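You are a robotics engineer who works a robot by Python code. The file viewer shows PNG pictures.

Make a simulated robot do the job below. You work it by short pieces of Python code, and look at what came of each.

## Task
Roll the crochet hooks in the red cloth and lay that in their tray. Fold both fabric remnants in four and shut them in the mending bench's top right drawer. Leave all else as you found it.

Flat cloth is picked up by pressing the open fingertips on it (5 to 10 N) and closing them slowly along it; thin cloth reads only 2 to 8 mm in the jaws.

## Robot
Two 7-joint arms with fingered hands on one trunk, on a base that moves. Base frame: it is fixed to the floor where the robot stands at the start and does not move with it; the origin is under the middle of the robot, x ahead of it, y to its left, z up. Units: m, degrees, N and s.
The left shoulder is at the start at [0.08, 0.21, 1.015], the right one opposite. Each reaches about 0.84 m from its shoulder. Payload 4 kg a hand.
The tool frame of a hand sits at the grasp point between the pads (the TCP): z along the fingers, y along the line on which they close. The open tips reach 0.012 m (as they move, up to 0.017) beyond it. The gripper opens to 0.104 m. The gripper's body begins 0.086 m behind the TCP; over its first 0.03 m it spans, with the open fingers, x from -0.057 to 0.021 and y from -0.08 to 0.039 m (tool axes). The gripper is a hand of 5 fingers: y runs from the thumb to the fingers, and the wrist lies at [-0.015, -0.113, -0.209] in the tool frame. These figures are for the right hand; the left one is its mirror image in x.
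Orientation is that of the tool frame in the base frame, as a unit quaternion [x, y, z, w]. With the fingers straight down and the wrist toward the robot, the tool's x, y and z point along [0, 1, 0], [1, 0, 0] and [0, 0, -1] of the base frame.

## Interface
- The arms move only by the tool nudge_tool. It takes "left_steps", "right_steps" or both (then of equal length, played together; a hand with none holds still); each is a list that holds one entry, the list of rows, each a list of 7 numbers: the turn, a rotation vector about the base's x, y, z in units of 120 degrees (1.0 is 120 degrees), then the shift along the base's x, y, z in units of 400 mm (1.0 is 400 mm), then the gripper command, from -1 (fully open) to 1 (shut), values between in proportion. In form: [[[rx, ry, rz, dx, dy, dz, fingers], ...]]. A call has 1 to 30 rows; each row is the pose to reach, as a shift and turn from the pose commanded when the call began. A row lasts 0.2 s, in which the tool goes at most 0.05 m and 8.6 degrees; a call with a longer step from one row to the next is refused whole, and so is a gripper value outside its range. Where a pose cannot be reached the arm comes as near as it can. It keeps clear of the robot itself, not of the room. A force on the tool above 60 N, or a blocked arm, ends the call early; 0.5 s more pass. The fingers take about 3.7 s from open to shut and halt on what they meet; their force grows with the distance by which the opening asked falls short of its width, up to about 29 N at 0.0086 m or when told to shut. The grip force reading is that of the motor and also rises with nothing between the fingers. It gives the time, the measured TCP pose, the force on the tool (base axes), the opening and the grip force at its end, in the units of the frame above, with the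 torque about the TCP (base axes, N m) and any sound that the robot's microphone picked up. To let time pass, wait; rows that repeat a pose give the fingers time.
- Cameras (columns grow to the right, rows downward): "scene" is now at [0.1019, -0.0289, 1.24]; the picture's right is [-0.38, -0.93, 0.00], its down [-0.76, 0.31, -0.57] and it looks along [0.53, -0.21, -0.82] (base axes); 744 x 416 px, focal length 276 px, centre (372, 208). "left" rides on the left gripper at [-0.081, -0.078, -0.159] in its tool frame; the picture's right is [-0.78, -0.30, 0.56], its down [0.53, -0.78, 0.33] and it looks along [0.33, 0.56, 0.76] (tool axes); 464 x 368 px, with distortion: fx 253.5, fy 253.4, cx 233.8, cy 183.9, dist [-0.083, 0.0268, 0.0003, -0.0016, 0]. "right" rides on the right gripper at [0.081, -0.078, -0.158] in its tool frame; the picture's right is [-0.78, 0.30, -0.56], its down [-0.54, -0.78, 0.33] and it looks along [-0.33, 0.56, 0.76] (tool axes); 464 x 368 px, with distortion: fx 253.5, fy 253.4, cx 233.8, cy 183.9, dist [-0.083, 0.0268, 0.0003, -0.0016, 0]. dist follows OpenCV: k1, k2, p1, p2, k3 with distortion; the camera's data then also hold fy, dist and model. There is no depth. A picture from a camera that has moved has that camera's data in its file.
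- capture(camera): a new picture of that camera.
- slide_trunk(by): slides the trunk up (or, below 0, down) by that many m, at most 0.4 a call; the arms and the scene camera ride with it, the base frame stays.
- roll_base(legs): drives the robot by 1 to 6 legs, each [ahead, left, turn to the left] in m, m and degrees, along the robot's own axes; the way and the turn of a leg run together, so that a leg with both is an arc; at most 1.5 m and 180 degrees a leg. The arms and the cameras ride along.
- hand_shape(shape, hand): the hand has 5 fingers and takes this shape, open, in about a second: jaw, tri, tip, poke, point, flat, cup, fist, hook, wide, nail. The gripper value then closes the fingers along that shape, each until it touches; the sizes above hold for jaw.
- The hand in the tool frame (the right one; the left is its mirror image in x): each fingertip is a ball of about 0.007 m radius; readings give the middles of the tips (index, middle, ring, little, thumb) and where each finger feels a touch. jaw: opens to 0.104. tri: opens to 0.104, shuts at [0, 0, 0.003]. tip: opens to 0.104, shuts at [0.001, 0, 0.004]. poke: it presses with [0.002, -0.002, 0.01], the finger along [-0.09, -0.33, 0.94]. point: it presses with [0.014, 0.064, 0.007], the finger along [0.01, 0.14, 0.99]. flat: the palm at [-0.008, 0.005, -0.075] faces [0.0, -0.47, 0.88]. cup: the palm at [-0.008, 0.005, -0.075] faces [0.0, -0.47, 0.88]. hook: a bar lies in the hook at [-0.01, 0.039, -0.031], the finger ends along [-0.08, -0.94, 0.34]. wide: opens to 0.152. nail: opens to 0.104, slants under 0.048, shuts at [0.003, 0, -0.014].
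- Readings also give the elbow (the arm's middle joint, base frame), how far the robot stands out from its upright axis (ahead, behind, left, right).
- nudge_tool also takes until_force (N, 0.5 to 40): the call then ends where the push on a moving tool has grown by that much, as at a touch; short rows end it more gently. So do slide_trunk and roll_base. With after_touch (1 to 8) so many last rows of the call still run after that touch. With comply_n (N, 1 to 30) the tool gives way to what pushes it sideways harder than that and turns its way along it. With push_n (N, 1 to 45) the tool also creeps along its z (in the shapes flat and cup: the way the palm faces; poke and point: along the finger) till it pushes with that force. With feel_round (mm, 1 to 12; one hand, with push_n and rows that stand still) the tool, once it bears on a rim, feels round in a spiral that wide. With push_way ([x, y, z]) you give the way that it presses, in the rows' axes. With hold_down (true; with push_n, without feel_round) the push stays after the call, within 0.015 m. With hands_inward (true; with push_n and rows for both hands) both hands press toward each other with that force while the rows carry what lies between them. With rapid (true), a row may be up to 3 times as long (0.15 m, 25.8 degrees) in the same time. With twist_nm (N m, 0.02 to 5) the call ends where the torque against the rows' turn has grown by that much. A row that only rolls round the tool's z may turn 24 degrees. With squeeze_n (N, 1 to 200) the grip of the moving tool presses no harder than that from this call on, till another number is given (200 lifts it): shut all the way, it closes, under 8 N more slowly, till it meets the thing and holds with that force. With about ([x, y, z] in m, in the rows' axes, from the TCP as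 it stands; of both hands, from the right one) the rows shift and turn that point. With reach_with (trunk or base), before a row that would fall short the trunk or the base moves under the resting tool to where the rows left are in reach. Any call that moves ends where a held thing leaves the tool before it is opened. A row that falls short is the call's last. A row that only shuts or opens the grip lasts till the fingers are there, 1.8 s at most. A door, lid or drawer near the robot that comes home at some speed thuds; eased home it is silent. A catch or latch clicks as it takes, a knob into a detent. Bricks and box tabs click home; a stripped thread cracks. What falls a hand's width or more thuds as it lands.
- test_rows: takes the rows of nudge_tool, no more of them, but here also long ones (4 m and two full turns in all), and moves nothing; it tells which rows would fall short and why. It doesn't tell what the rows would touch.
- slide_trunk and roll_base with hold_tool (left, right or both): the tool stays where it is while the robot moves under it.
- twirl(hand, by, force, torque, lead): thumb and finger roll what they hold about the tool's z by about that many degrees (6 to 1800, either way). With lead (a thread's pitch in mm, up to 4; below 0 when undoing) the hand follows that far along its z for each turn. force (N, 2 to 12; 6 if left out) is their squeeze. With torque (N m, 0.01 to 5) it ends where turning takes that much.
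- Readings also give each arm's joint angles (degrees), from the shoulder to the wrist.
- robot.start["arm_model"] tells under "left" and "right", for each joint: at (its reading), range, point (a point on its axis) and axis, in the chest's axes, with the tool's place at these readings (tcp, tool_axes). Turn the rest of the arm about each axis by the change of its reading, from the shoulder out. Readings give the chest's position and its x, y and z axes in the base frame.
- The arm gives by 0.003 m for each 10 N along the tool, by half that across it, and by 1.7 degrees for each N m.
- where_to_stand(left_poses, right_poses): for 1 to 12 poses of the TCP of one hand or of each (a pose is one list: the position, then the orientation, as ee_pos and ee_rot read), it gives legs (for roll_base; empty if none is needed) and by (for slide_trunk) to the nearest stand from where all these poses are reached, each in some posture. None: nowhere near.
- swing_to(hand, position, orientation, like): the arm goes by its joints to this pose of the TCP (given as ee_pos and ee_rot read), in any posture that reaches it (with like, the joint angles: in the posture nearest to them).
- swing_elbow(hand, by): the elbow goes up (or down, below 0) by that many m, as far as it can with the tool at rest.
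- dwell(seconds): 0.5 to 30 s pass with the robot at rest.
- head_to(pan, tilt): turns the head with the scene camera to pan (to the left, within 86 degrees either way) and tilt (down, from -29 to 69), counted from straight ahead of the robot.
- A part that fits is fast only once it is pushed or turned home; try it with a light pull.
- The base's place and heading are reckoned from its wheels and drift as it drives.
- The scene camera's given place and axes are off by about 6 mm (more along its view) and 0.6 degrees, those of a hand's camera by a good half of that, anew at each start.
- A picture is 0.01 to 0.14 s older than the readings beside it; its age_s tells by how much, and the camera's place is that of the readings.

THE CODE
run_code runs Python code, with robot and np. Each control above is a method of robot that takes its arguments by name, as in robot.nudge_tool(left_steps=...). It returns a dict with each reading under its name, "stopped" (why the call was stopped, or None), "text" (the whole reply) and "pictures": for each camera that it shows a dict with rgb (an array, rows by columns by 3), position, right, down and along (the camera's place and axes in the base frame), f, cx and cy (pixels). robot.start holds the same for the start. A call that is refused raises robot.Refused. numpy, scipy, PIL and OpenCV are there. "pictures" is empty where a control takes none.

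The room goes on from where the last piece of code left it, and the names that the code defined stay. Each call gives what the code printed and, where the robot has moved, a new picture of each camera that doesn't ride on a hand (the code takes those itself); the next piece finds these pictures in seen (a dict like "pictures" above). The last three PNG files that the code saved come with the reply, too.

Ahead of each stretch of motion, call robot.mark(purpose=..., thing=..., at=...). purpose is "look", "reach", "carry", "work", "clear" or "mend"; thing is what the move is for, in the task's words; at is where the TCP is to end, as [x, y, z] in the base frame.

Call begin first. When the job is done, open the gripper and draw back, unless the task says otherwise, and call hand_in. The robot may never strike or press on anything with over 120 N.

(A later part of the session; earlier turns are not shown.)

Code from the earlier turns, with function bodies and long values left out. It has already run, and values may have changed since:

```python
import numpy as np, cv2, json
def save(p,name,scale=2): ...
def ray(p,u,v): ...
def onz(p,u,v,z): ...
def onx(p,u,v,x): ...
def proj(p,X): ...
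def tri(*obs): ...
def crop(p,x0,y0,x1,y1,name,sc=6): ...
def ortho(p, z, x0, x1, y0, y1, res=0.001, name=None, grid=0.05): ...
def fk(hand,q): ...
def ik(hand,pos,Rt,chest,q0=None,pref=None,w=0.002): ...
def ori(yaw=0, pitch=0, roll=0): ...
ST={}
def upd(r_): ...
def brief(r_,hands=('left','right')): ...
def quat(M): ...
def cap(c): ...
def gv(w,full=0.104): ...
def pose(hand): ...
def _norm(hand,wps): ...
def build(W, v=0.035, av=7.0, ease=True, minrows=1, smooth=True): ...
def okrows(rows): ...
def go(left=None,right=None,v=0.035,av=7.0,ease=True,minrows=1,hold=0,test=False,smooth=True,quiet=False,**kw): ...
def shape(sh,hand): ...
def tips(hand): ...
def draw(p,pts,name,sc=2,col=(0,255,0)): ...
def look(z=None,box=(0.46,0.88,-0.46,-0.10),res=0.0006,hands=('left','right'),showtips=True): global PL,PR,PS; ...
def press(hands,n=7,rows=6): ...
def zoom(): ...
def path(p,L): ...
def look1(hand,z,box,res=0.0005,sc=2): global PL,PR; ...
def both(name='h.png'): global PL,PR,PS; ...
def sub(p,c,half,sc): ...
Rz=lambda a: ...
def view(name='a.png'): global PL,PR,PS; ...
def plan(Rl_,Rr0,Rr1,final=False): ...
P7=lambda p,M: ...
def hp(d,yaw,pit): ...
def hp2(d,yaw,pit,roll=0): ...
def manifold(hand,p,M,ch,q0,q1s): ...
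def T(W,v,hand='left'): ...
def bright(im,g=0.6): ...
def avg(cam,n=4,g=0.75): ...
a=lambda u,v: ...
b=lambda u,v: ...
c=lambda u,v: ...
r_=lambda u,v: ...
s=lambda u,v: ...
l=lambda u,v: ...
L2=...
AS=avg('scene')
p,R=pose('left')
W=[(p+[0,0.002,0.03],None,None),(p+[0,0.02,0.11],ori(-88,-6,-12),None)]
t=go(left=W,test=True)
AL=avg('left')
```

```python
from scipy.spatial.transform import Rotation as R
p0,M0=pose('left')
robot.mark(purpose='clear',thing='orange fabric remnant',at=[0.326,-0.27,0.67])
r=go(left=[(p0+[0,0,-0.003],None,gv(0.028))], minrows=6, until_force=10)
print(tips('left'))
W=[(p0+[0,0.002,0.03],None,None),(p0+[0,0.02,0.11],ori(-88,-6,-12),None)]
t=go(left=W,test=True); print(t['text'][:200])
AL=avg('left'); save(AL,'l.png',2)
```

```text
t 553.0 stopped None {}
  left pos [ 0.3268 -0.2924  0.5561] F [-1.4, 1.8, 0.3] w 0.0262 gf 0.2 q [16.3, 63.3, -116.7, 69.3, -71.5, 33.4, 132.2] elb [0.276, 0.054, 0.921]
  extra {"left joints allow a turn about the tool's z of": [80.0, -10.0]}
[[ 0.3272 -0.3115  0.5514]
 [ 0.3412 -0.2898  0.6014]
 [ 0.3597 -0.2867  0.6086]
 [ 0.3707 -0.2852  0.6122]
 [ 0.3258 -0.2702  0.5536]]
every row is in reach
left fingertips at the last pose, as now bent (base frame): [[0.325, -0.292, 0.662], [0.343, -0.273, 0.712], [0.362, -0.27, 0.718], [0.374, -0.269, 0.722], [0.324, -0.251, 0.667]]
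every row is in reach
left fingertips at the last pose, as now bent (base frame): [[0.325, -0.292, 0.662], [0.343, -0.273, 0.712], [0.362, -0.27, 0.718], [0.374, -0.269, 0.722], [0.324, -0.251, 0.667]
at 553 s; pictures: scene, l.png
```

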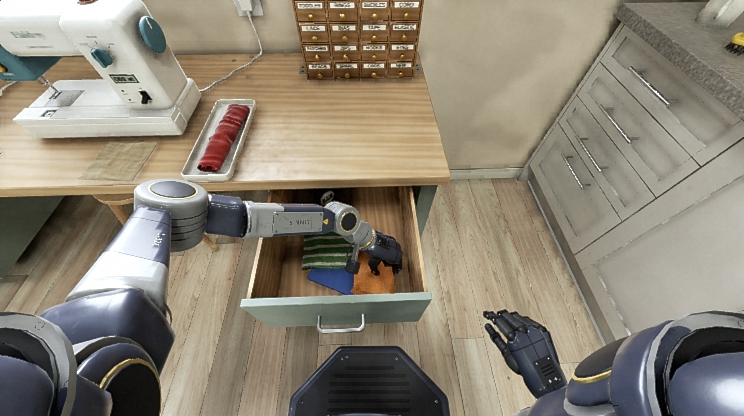

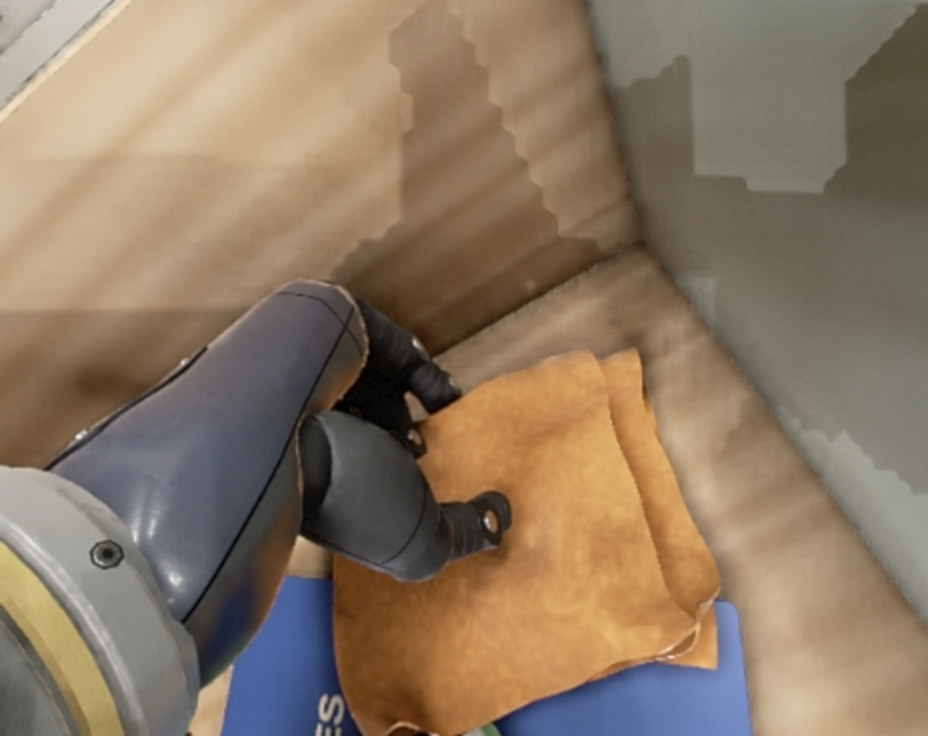

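```python
W=[(p0+[0,-0.003,0.03],None,None),(p0+[0,0.02,0.11],ori(-88,-6,-12),None),(np.array([0.326,-0.22,0.72]),ori(-88,-8,-14),None)]
t=go(left=W,test=True)
if t['text'].startswith('every row'):
    robot.mark(purpose='clear',thing='orange fabric remnant',at=[0.326,-0.22,0.72])
    r=go(left=W,v=0.02)
AS=avg('scene'); AL=avg('left')
crop(AS,240,170,420,310,'s.png',7); save(AL,'l.png',2)
```

```text
every row is in reach
left fingertips at the last pose, as now bent (base frame): [[0.325, -0.239, 0.713], [0.345, -0.221, 0.763], [0.363, -0.219, 0.768], [0.376, -0.218, 0.771], [0.324, -0.198, 0.72]]
t 555.8 stopped None {}
  left pos [ 0.3253 -0.2203  0.7199] F [-1.5, -1.0, -0.6] w 0.0265 gf 0.0 q [29.6, 86.6, -110.5, 90.3, -63.3, 51.1, 143.3] elb [0.2701, 0.125, 1.037]
  extra {"left joints allow a turn about the tool's z of": [320.0, -20.0]}
at 556 s; pictures: scene, s.png, l.png
```

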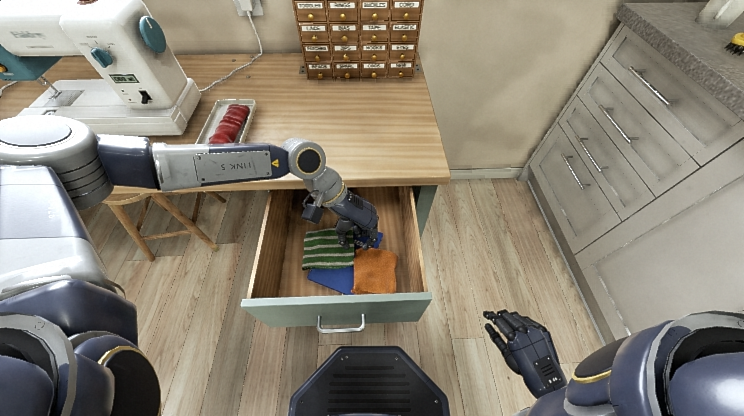

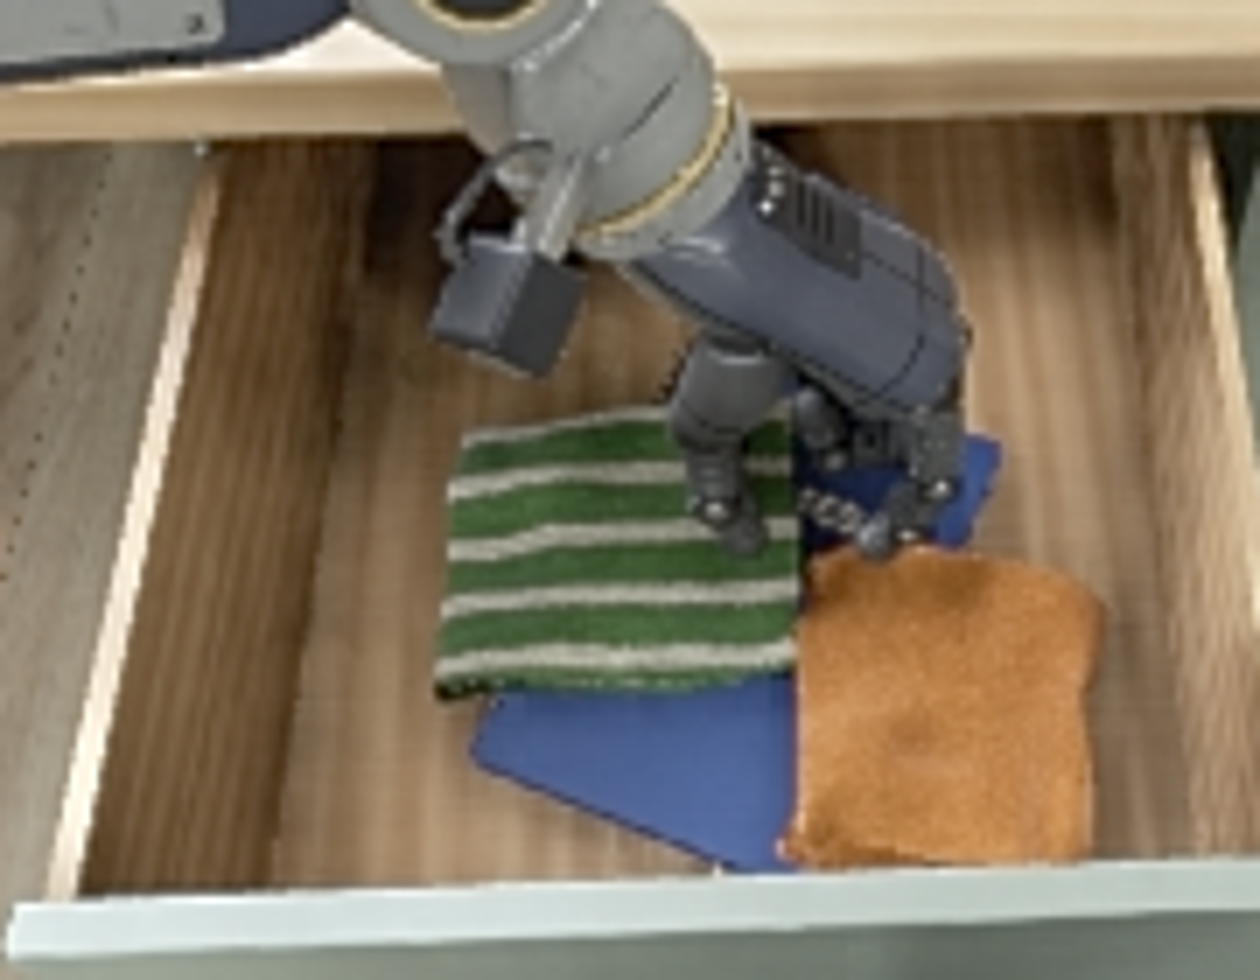

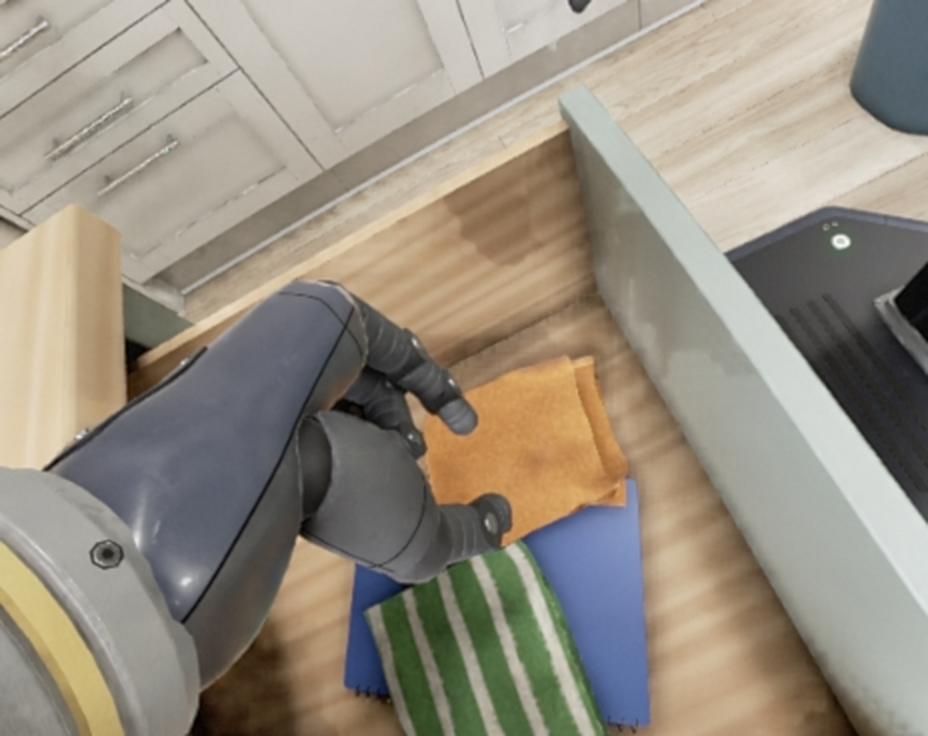

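```python
import inspect
print(ST.keys())
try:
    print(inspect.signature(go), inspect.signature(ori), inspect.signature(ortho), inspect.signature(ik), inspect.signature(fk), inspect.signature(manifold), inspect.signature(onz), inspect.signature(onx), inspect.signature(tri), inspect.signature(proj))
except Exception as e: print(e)
print(tips('right'))
# drawer front corners in the scene picture
for nm,px in [('front top-left outer',(241.5,305)),('front top-right outer',(431,298.5))]:
    print(nm,onz(AS,px[0],px[1],0.713))
crop(AS,220,270,450,350,'s2.png',6)
```

```text
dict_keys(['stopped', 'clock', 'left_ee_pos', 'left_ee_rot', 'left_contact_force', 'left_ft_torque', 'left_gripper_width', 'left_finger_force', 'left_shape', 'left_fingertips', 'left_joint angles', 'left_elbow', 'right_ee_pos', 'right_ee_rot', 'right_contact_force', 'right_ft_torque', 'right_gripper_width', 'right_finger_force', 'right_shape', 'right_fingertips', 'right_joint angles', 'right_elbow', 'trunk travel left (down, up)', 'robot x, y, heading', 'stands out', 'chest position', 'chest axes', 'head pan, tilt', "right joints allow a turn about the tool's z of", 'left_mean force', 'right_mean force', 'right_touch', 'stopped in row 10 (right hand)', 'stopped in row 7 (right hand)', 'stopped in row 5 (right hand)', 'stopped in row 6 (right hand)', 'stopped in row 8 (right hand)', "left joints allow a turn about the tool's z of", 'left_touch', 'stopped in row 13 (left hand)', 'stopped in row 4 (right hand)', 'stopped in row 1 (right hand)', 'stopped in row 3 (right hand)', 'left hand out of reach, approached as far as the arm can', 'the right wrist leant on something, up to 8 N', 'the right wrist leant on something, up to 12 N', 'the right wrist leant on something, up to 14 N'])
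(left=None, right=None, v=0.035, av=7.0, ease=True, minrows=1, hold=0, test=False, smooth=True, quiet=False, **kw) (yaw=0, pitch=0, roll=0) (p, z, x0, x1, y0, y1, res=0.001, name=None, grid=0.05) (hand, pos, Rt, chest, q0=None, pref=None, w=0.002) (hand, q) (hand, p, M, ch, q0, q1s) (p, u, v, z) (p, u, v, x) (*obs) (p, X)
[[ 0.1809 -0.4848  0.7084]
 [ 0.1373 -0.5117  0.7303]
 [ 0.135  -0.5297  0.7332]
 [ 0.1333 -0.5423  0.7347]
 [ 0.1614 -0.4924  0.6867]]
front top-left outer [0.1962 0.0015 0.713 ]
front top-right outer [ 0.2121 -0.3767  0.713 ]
at 556 s; pictures: s2.png
```

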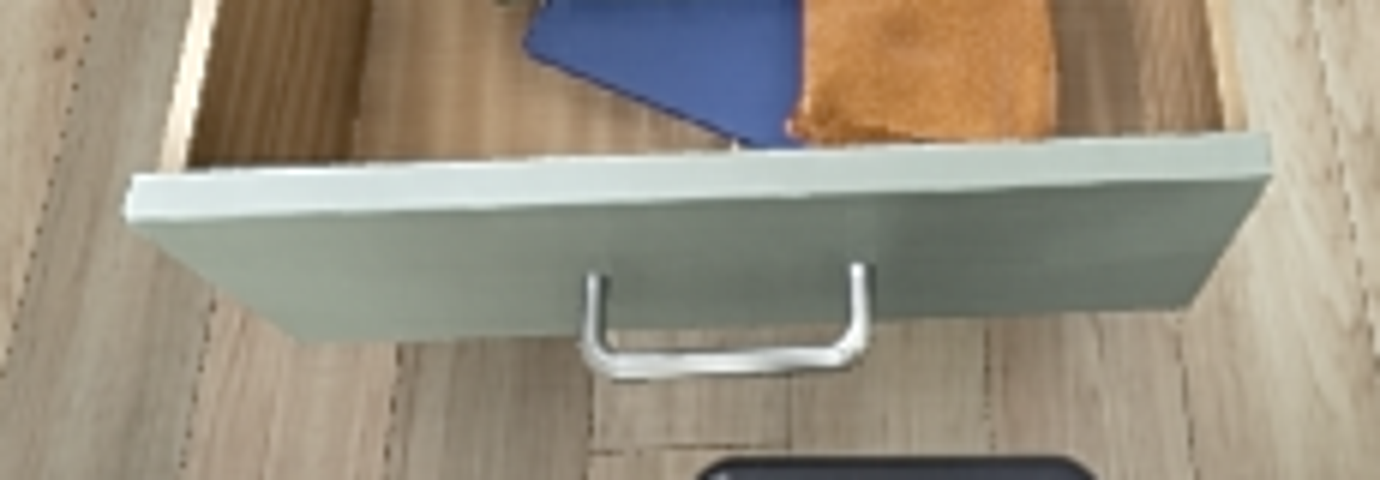

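```python
def short(t): return t['text'][:330].replace('\n',' | ')
d=np.array([np.cos(np.radians(2.2)),np.sin(np.radians(2.2)),0])
for y0,yaw,pit,z0 in [(-0.30,25,56,0.635),(-0.315,30,56,0.635),(-0.33,30,56,0.635),(-0.30,38,56,0.635)]:
    A=np.array([0.178,y0,z0])
    Wr=[(np.array([0.163,-0.41,0.66]),ori(yaw,53),1.0),(A,ori(yaw,pit),1.0),(A+d*0.17,ori(yaw-5,pit+2),None),(A+d*0.35,ori(yaw-10,pit+4),None)]
    t=go(right=Wr,test=True,quiet=True)
    print(y0,yaw,pit,short(t))
for Wl in ([(np.array([0.32,-0.16,0.80]),ori(-82,0,-10),None),(np.array([0.28,0.0,0.86]),ori(-60,15,0),-1)],
           [(np.array([0.32,-0.16,0.80]),ori(-82,0,-10),None),(np.array([0.30,0.05,0.88]),ori(-40,30,0),-1)],
           [(np.array([0.32,-0.16,0.80]),ori(-80,5,-8),None),(np.array([0.32,0.10,0.88]),ori(-25,40,0),-1)]):
    t=go(left=Wl,test=True,quiet=True); print(short(t))
print(ST['chest position'],ST['robot x, y, heading'])
```

```text
every row is in reach
right fingertips at the last pose, as now bent (base frame): [[0.538, -0.283, 0.645], [0.489, -0.306, 0.655], [0.484, -0.324, 0.657], [0.481, -0.336, 0.658], [0.523, -0.287, 0.619]]
-0.3 25 56 every row is in reach | right fingertips at the last pose, as now bent (base frame): [[0.538, -0.283, 0.645], [0.489, -0.306, 0.655], [0.484, -0.324, 0.657], [0.481, -0.336, 0.658], [0.523, -0.287, 0.619]]
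right hand would fall short: row 18 (row 18: joint 1 at its end (1 is at the shoulder); short by 0.006 m and 0.0 degrees; another posture of the arm reaches the last pose; with reach_with the robot looks for a place from which the rows are in reach)
right fingertips at the last pose, as now bent (base frame): [[0.538, -0.297, 0.645], [0.491, -0.325, 0.655], [0.488, -0.343, 0.657], [0.486, -0.355, 0.658], [0.523, -0.303, 0.619]]
-0.315 30 56 right hand would fall short: row 18 (row 18: joint 1 at its end (1 is at the shoulder); short by 0.006 m and 0.0 degrees; another posture of the arm reaches the last pose; with reach_with the robot looks for a place from which the rows are in reach) | right fingertips at the last pose, as now bent (base frame): [[0.538, -0.297, 0.
right hand would fall short: row 18 (row 18: joint 1 at its end (1 is at the shoulder); short by 0.007 m and 0.0 degrees; another posture of the arm reaches the last pose; with reach_with the robot looks for a place from which the rows are in reach)
right fingertips at the last pose, as now bent (base frame): [[0.538, -0.312, 0.645], [0.491, -0.34, 0.655], [0.488, -0.358, 0.657], [0.486, -0.37, 0.658], [0.523, -0.318, 0.619]]
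-0.33 30 56 right hand would fall short: row 18 (row 18: joint 1 at its end (1 is at the shoulder); short by 0.007 m and 0.0 degrees; another posture of the arm reaches the last pose; with reach_with the robot looks for a place from which the rows are in reach) | right fingertips at the last pose, as now bent (base frame): [[0.538, -0.312, 0.
right hand would fall short: row 17, 18 (row 17: joint 1 at its end (1 is at the shoulder); short by 0.011 m and 0.0 degrees; another posture of the arm reaches the last pose; with reach_with the robot looks for a place from which the rows are in reach)
right fingertips at the last pose, as now bent (base frame): [[0.537, -0.281, 0.645], [0.495, -0.315, 0.655], [0.494, -0.333, 0.657], [0.494, -0.346, 0.658], [0.523, -0.288, 0.619]]
-0.3 38 56 right hand would fall short: row 17, 18 (row 17: joint 1 at its end (1 is at the shoulder); short by 0.011 m and 0.0 degrees; another posture of the arm reaches the last pose; with reach_with the robot looks for a place from which the rows are in reach) | right fingertips at the last pose, as now bent (base frame): [[0.537, -0.281
every row is in reach
left fingertips at the last pose, as now bent (base frame): [[0.291, -0.018, 0.861], [0.279, 0.018, 0.904], [0.291, 0.031, 0.912], [0.3, 0.039, 0.917], [0.27, 0.018, 0.851]]
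every row is in reach | left fingertips at the last pose, as now bent (base frame): [[0.291, -0.018, 0.861], [0.279, 0.018, 0.904], [0.291, 0.031, 0.912], [0.3, 0.039, 0.917], [0.27, 0.018, 0.851]]
every row is in reach
left fingertips at the last pose, as now bent (base frame): [[0.316, 0.037, 0.887], [0.285, 0.074, 0.918], [0.29, 0.091, 0.925], [0.295, 0.102, 0.929], [0.287, 0.061, 0.866]]
every row is in reach | left fingertips at the last pose, as now bent (base frame): [[0.316, 0.037, 0.887], [0.285, 0.074, 0.918], [0.29, 0.091, 0.925], [0.295, 0.102, 0.929], [0.287, 0.061, 0.866]]
every row is in reach
left fingertips at the last pose, as now bent (base frame): [[0.337, 0.092, 0.89], [0.294, 0.122, 0.913], [0.293, 0.14, 0.918], [0.294, 0.152, 0.922], [0.307, 0.106, 0.863]]
every row is in reach | left fingertips at the last pose, as now bent (base frame): [[0.337, 0.092, 0.89], [0.294, 0.122, 0.913], [0.293, 0.14, 0.918], [0.294, 0.152, 0.922], [0.307, 0.106, 0.863]]
[-0.0565, -0.2518, 1.0474] [-0.0584, -0.2527, 0.4]
at 556 s; pictures: scene
```

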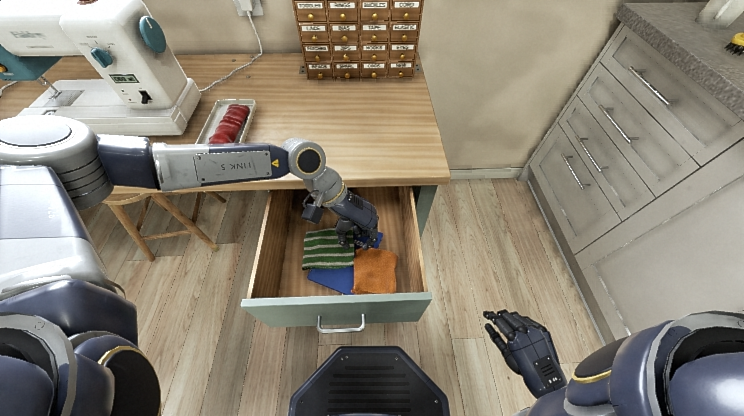

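```python
A=np.array([0.178,-0.30,0.635])
Wr=[(np.array([0.163,-0.41,0.66]),ori(25,53),1.0),(A,ori(25,56),1.0)]
Wl=[(np.array([0.32,-0.16,0.80]),ori(-82,0,-10),None),(np.array([0.30,0.05,0.88]),ori(-40,30,0),-1)]
t=go(left=Wl,right=Wr,test=True,quiet=True,v=0.025)
if t['text'].startswith('every row'):
    robot.mark(purpose='reach',thing="mending bench's top right drawer",at=A.tolist())
    r=go(left=Wl,right=Wr,v=0.025)
AS=avg('scene'); AR=avg('right')
crop(AS,240,170,480,380,'s.png',5); save(AR,'r.png',2); crop(AS,40,90,280,200,'b.png',6)
print(tips('right'))
```

```text
left hand would fall short: row 14, 15, 16 (row 14: the arm would meet the robot's body; short by 0.019 m and 4.0 degrees; another posture of the arm reaches the last pose; with reach_with the robot looks for a place from which the rows are in reach)
left fingertips at the last pose, as now bent (base frame): [[0.316, 0.037, 0.887], [0.285, 0.074, 0.918], [0.29, 0.091, 0.925], [0.295, 0.102, 0.929], [0.287, 0.061, 0.866]]
right fingertips at the last pose, as now bent (base frame): [[0.188, -0.294, 0.644], [0.145, -0.326, 0.658], [0.143, -0.344, 0.66], [0.143, -0.356, 0.662], [0.172, -0.302, 0.62]]
[[ 0.1809 -0.4848  0.7084]
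 [ 0.1373 -0.5117  0.7303]
 [ 0.135  -0.5297  0.7332]
 [ 0.1333 -0.5423  0.7347]
 [ 0.1614 -0.4924  0.6867]]
at 556 s; pictures: scene, s.png, r.png, b.png
```

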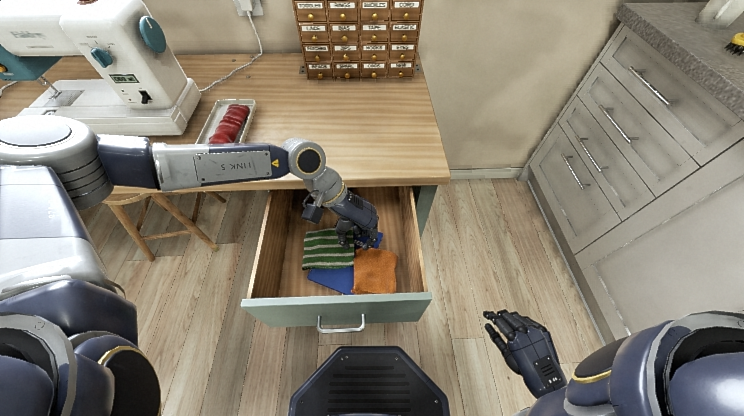

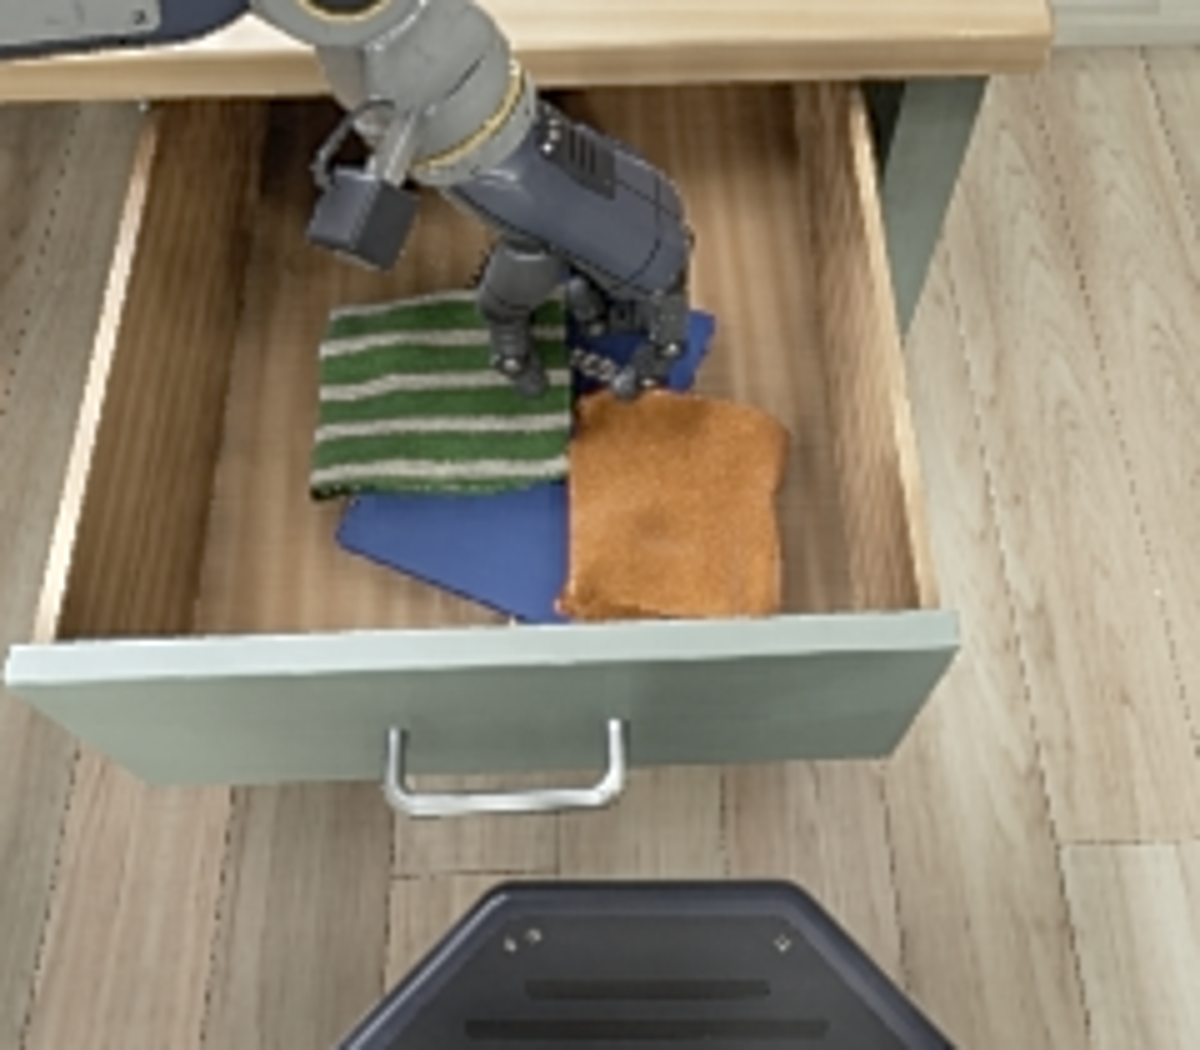

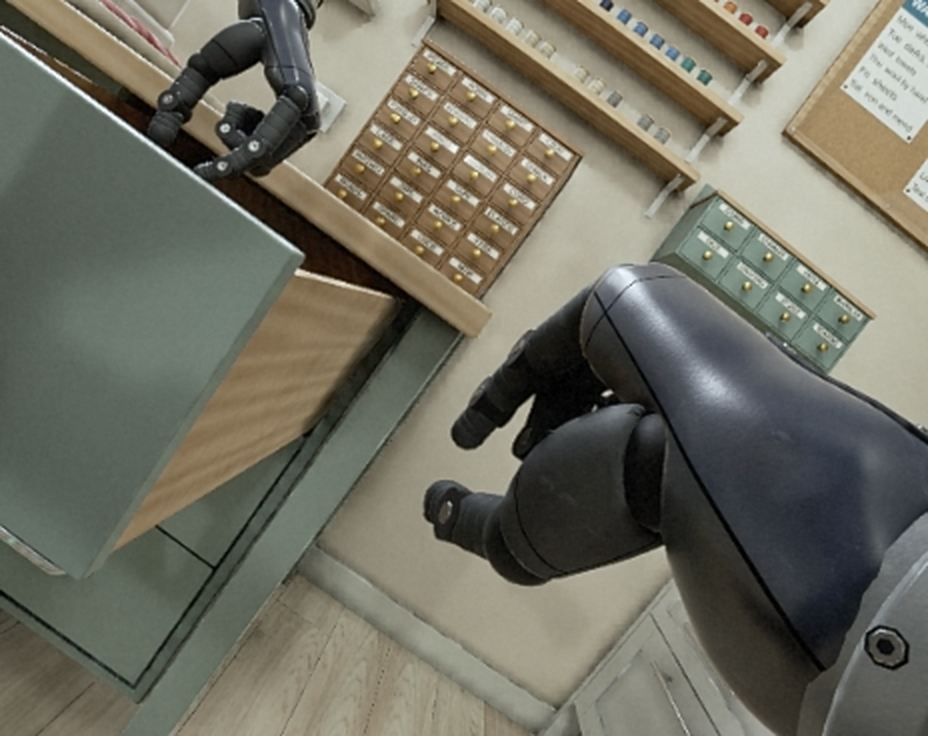

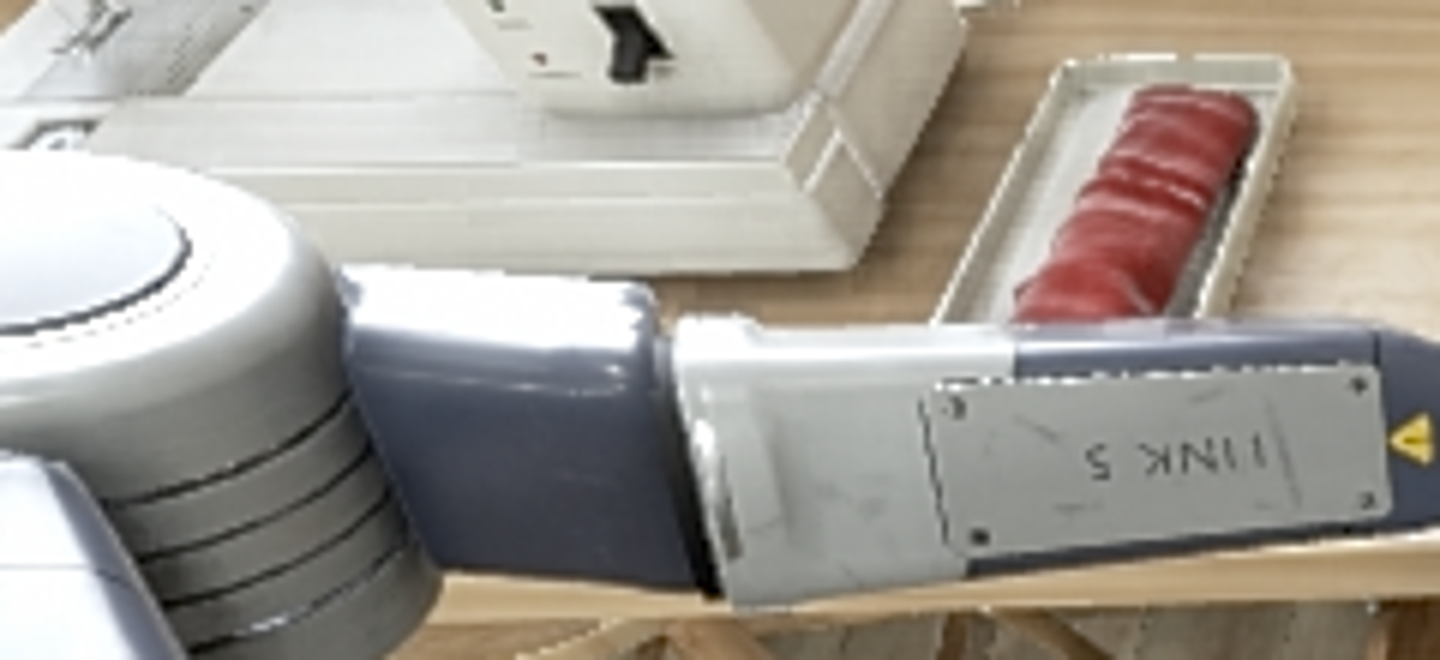

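```python
ok=None
for Wl in ([(np.array([0.325,-0.16,0.80]),ori(-84,-3,-10),None),(np.array([0.33,0.10,0.84]),ori(-62,10,-3),-1)],
           [(np.array([0.325,-0.16,0.80]),ori(-84,-3,-10),None),(np.array([0.33,0.05,0.84]),ori(-70,5,-5),-1)],
           [(np.array([0.325,-0.16,0.80]),ori(-84,-3,-10),None),(np.array([0.33,-0.02,0.84]),ori(-78,0,-8),-1)]):
    t=go(left=Wl,right=Wr,test=True,quiet=True,v=0.025)
    if t['text'].startswith('every row'): ok=Wl; break
if ok is not None:
    robot.mark(purpose='reach',thing="mending bench's top right drawer",at=A.tolist())
    r=go(left=ok,right=Wr,v=0.025)
AS=avg('scene'); AR=avg('right')
crop(AS,240,170,480,380,'s.png',5); save(AR,'r.png',2); save(avg('left'),'l.png',2)
print(tips('right'))
```

```text
every row is in reach
left fingertips at the last pose, as now bent (base frame): [[0.34, 0.081, 0.839], [0.334, 0.116, 0.885], [0.347, 0.128, 0.892], [0.356, 0.135, 0.897], [0.32, 0.119, 0.833]]
right fingertips at the last pose, as now bent (base frame): [[0.188, -0.294, 0.644], [0.145, -0.326, 0.658], [0.143, -0.344, 0.66], [0.143, -0.356, 0.662], [0.172, -0.302, 0.62]]
t 559.6 stopped None {}
  left pos [0.3298 0.1006 0.8396] F [-0.6, 0.3, 0.1] w 0.0969 gf 0.1 q [93.1, 87.8, -91.9, 92.5, -47.5, 71.4, 109.6] elb [-0.018, 0.256, 1.035]
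  right pos [ 0.1786 -0.3002  0.6346] F [-0.9, -3.2, 1.5] w 0.0 gf 2.5 q [70.4, -54.3, 7.1, 90.4, 88.0, -102.2, -144.2] elb [-0.062, -0.221, 0.887]
  extra {"left joints allow a turn about the tool's z of": [140.0, -40.0], "right joints allow a turn about the tool's z of": [70.0, 0.0]}
[[ 0.182  -0.2958  0.6342]
 [ 0.1393 -0.3272  0.661 ]
 [ 0.1409 -0.3449  0.6635]
 [ 0.1406 -0.3566  0.6661]
 [ 0.1773 -0.3016  0.6264]]
at 564 s; pictures: scene, s.png, r.png, l.png
```

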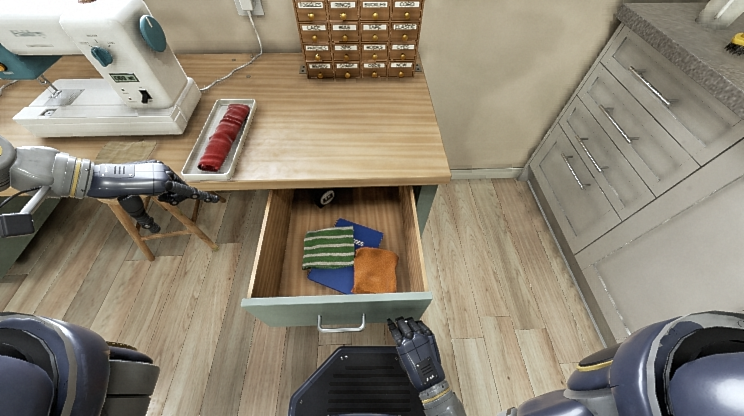

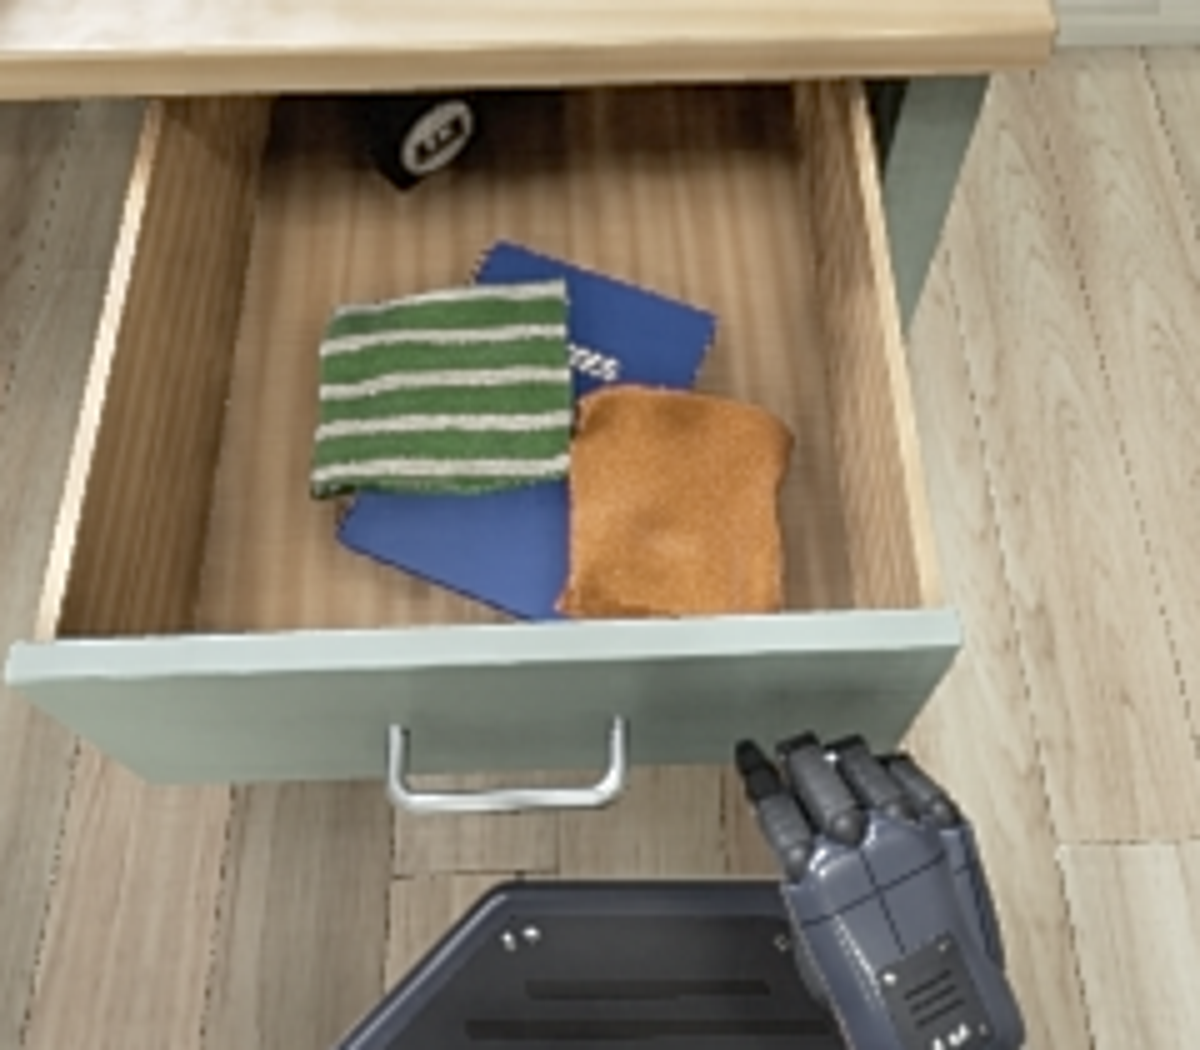

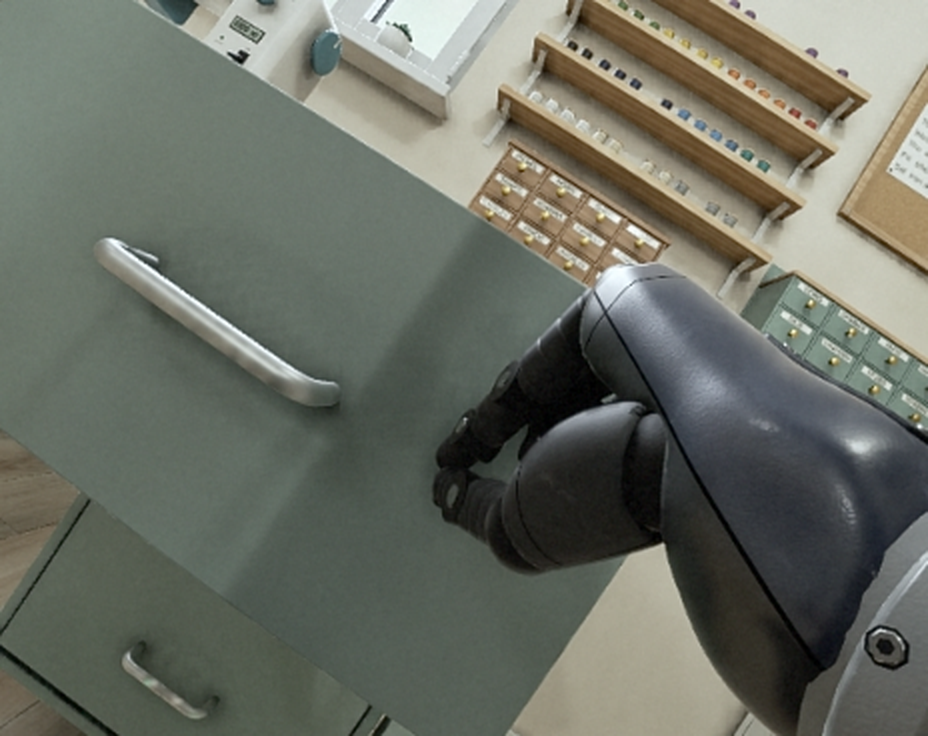

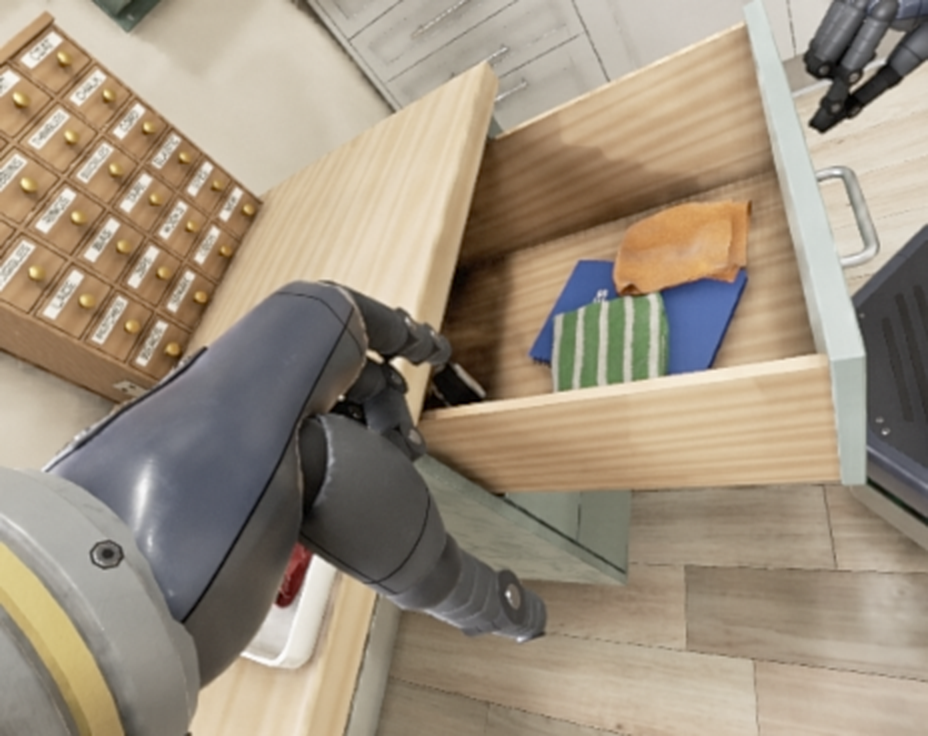

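```python
crop(AS,70,120,200,195,'b.png',10)
pA,_=pose('right')
Wp=[(A+d*0.17,ori(20,58),None),(A+d*0.30,ori(16,60),None)]
t=go(right=Wp+[(A+d*0.36,ori(15,60),None)],test=True,quiet=True,v=0.02)
AL=avg('left'); crop(AL,250,70,420,220,'l.png',7)
for nm,px in [('front top-left outer',(241.5,305)),('front top-right outer',(431,298.5))]:
    print(nm,onz(AS,px[0],px[1],0.713))
```

```text
right hand would fall short: row 20 (row 20: joint 1 at its end (1 is at the shoulder); short by 0.004 m and 0.0 degrees; another posture of the arm reaches the last pose; with reach_with the robot looks for a place from which the rows are in reach)
right fingertips at the last pose, as now bent (base frame): [[0.541, -0.281, 0.635], [0.493, -0.306, 0.658], [0.491, -0.325, 0.66], [0.489, -0.337, 0.662], [0.534, -0.287, 0.625]]
front top-left outer [0.1951 0.0018 0.713 ]
front top-right outer [ 0.2111 -0.3753  0.713 ]
at 567 s; pictures: scene, b.png, l.png
```

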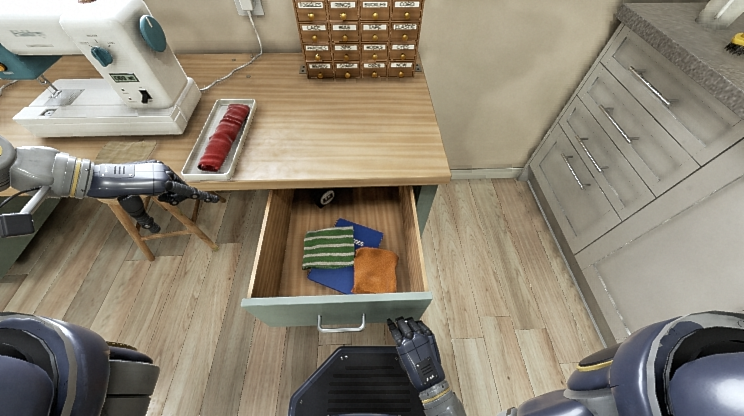

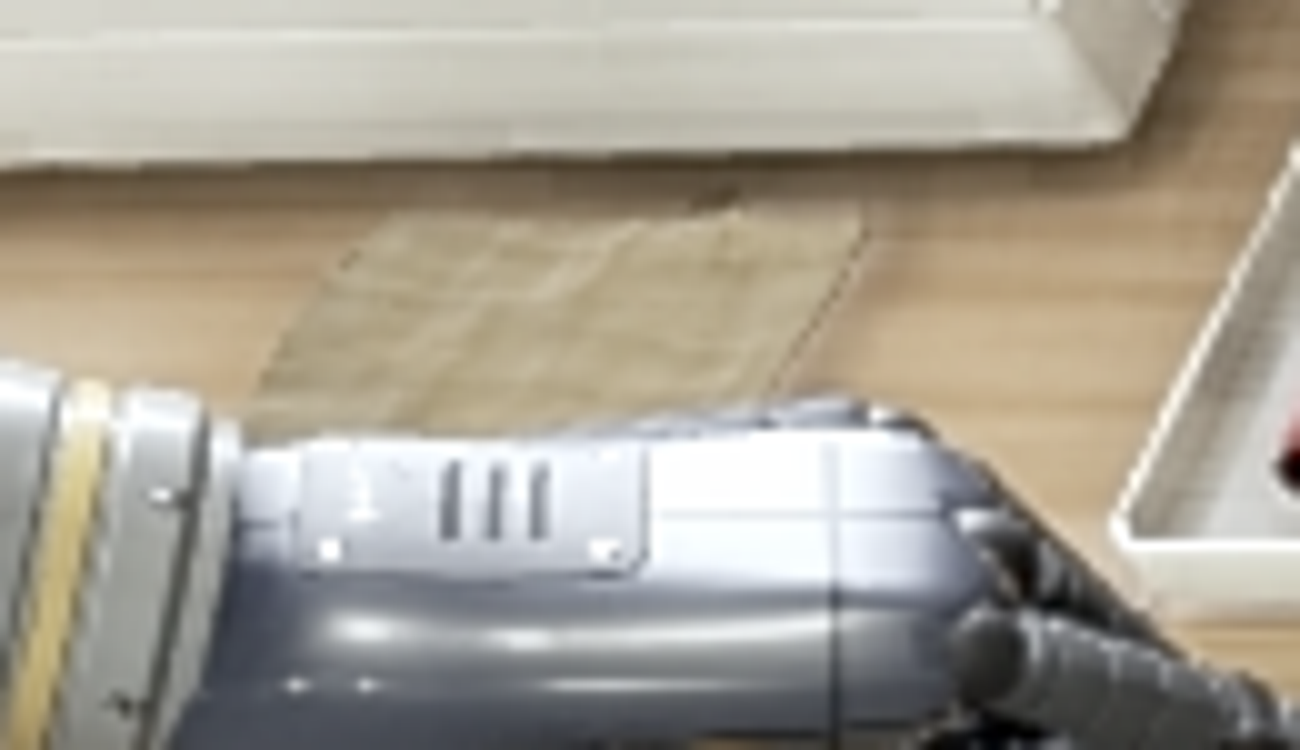

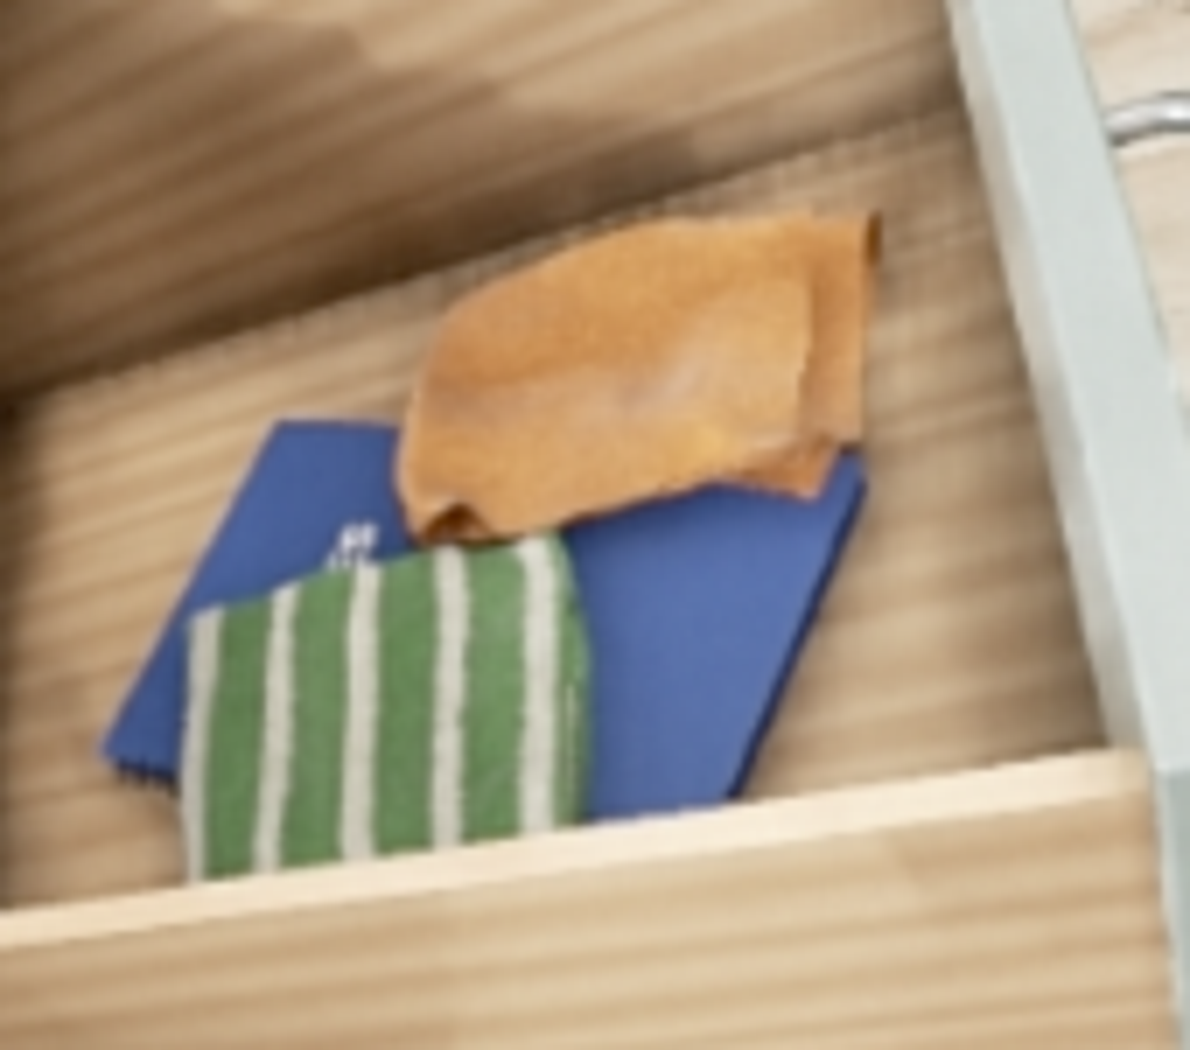

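```python
P0=robot.start['pictures']['scene']
save(P0,'start.png',2)
for px in [(107,141),(157,141),(133,181),(80,179)]: print(np.round(onz(AS,px[0],px[1],0.76),3))
import os,glob
print(sorted(glob.glob('*.png'))[:80])
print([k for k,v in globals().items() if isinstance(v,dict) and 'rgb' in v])
```

```text
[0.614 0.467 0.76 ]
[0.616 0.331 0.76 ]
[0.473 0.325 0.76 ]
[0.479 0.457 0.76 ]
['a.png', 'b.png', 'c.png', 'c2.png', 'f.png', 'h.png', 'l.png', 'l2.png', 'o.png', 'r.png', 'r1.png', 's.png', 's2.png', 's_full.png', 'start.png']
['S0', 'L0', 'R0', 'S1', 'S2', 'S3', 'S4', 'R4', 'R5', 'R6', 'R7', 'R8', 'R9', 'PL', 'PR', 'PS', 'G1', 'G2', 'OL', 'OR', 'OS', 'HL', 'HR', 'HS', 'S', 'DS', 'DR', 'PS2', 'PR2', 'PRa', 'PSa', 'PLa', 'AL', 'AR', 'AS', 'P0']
at 567 s; pictures: start.png
```

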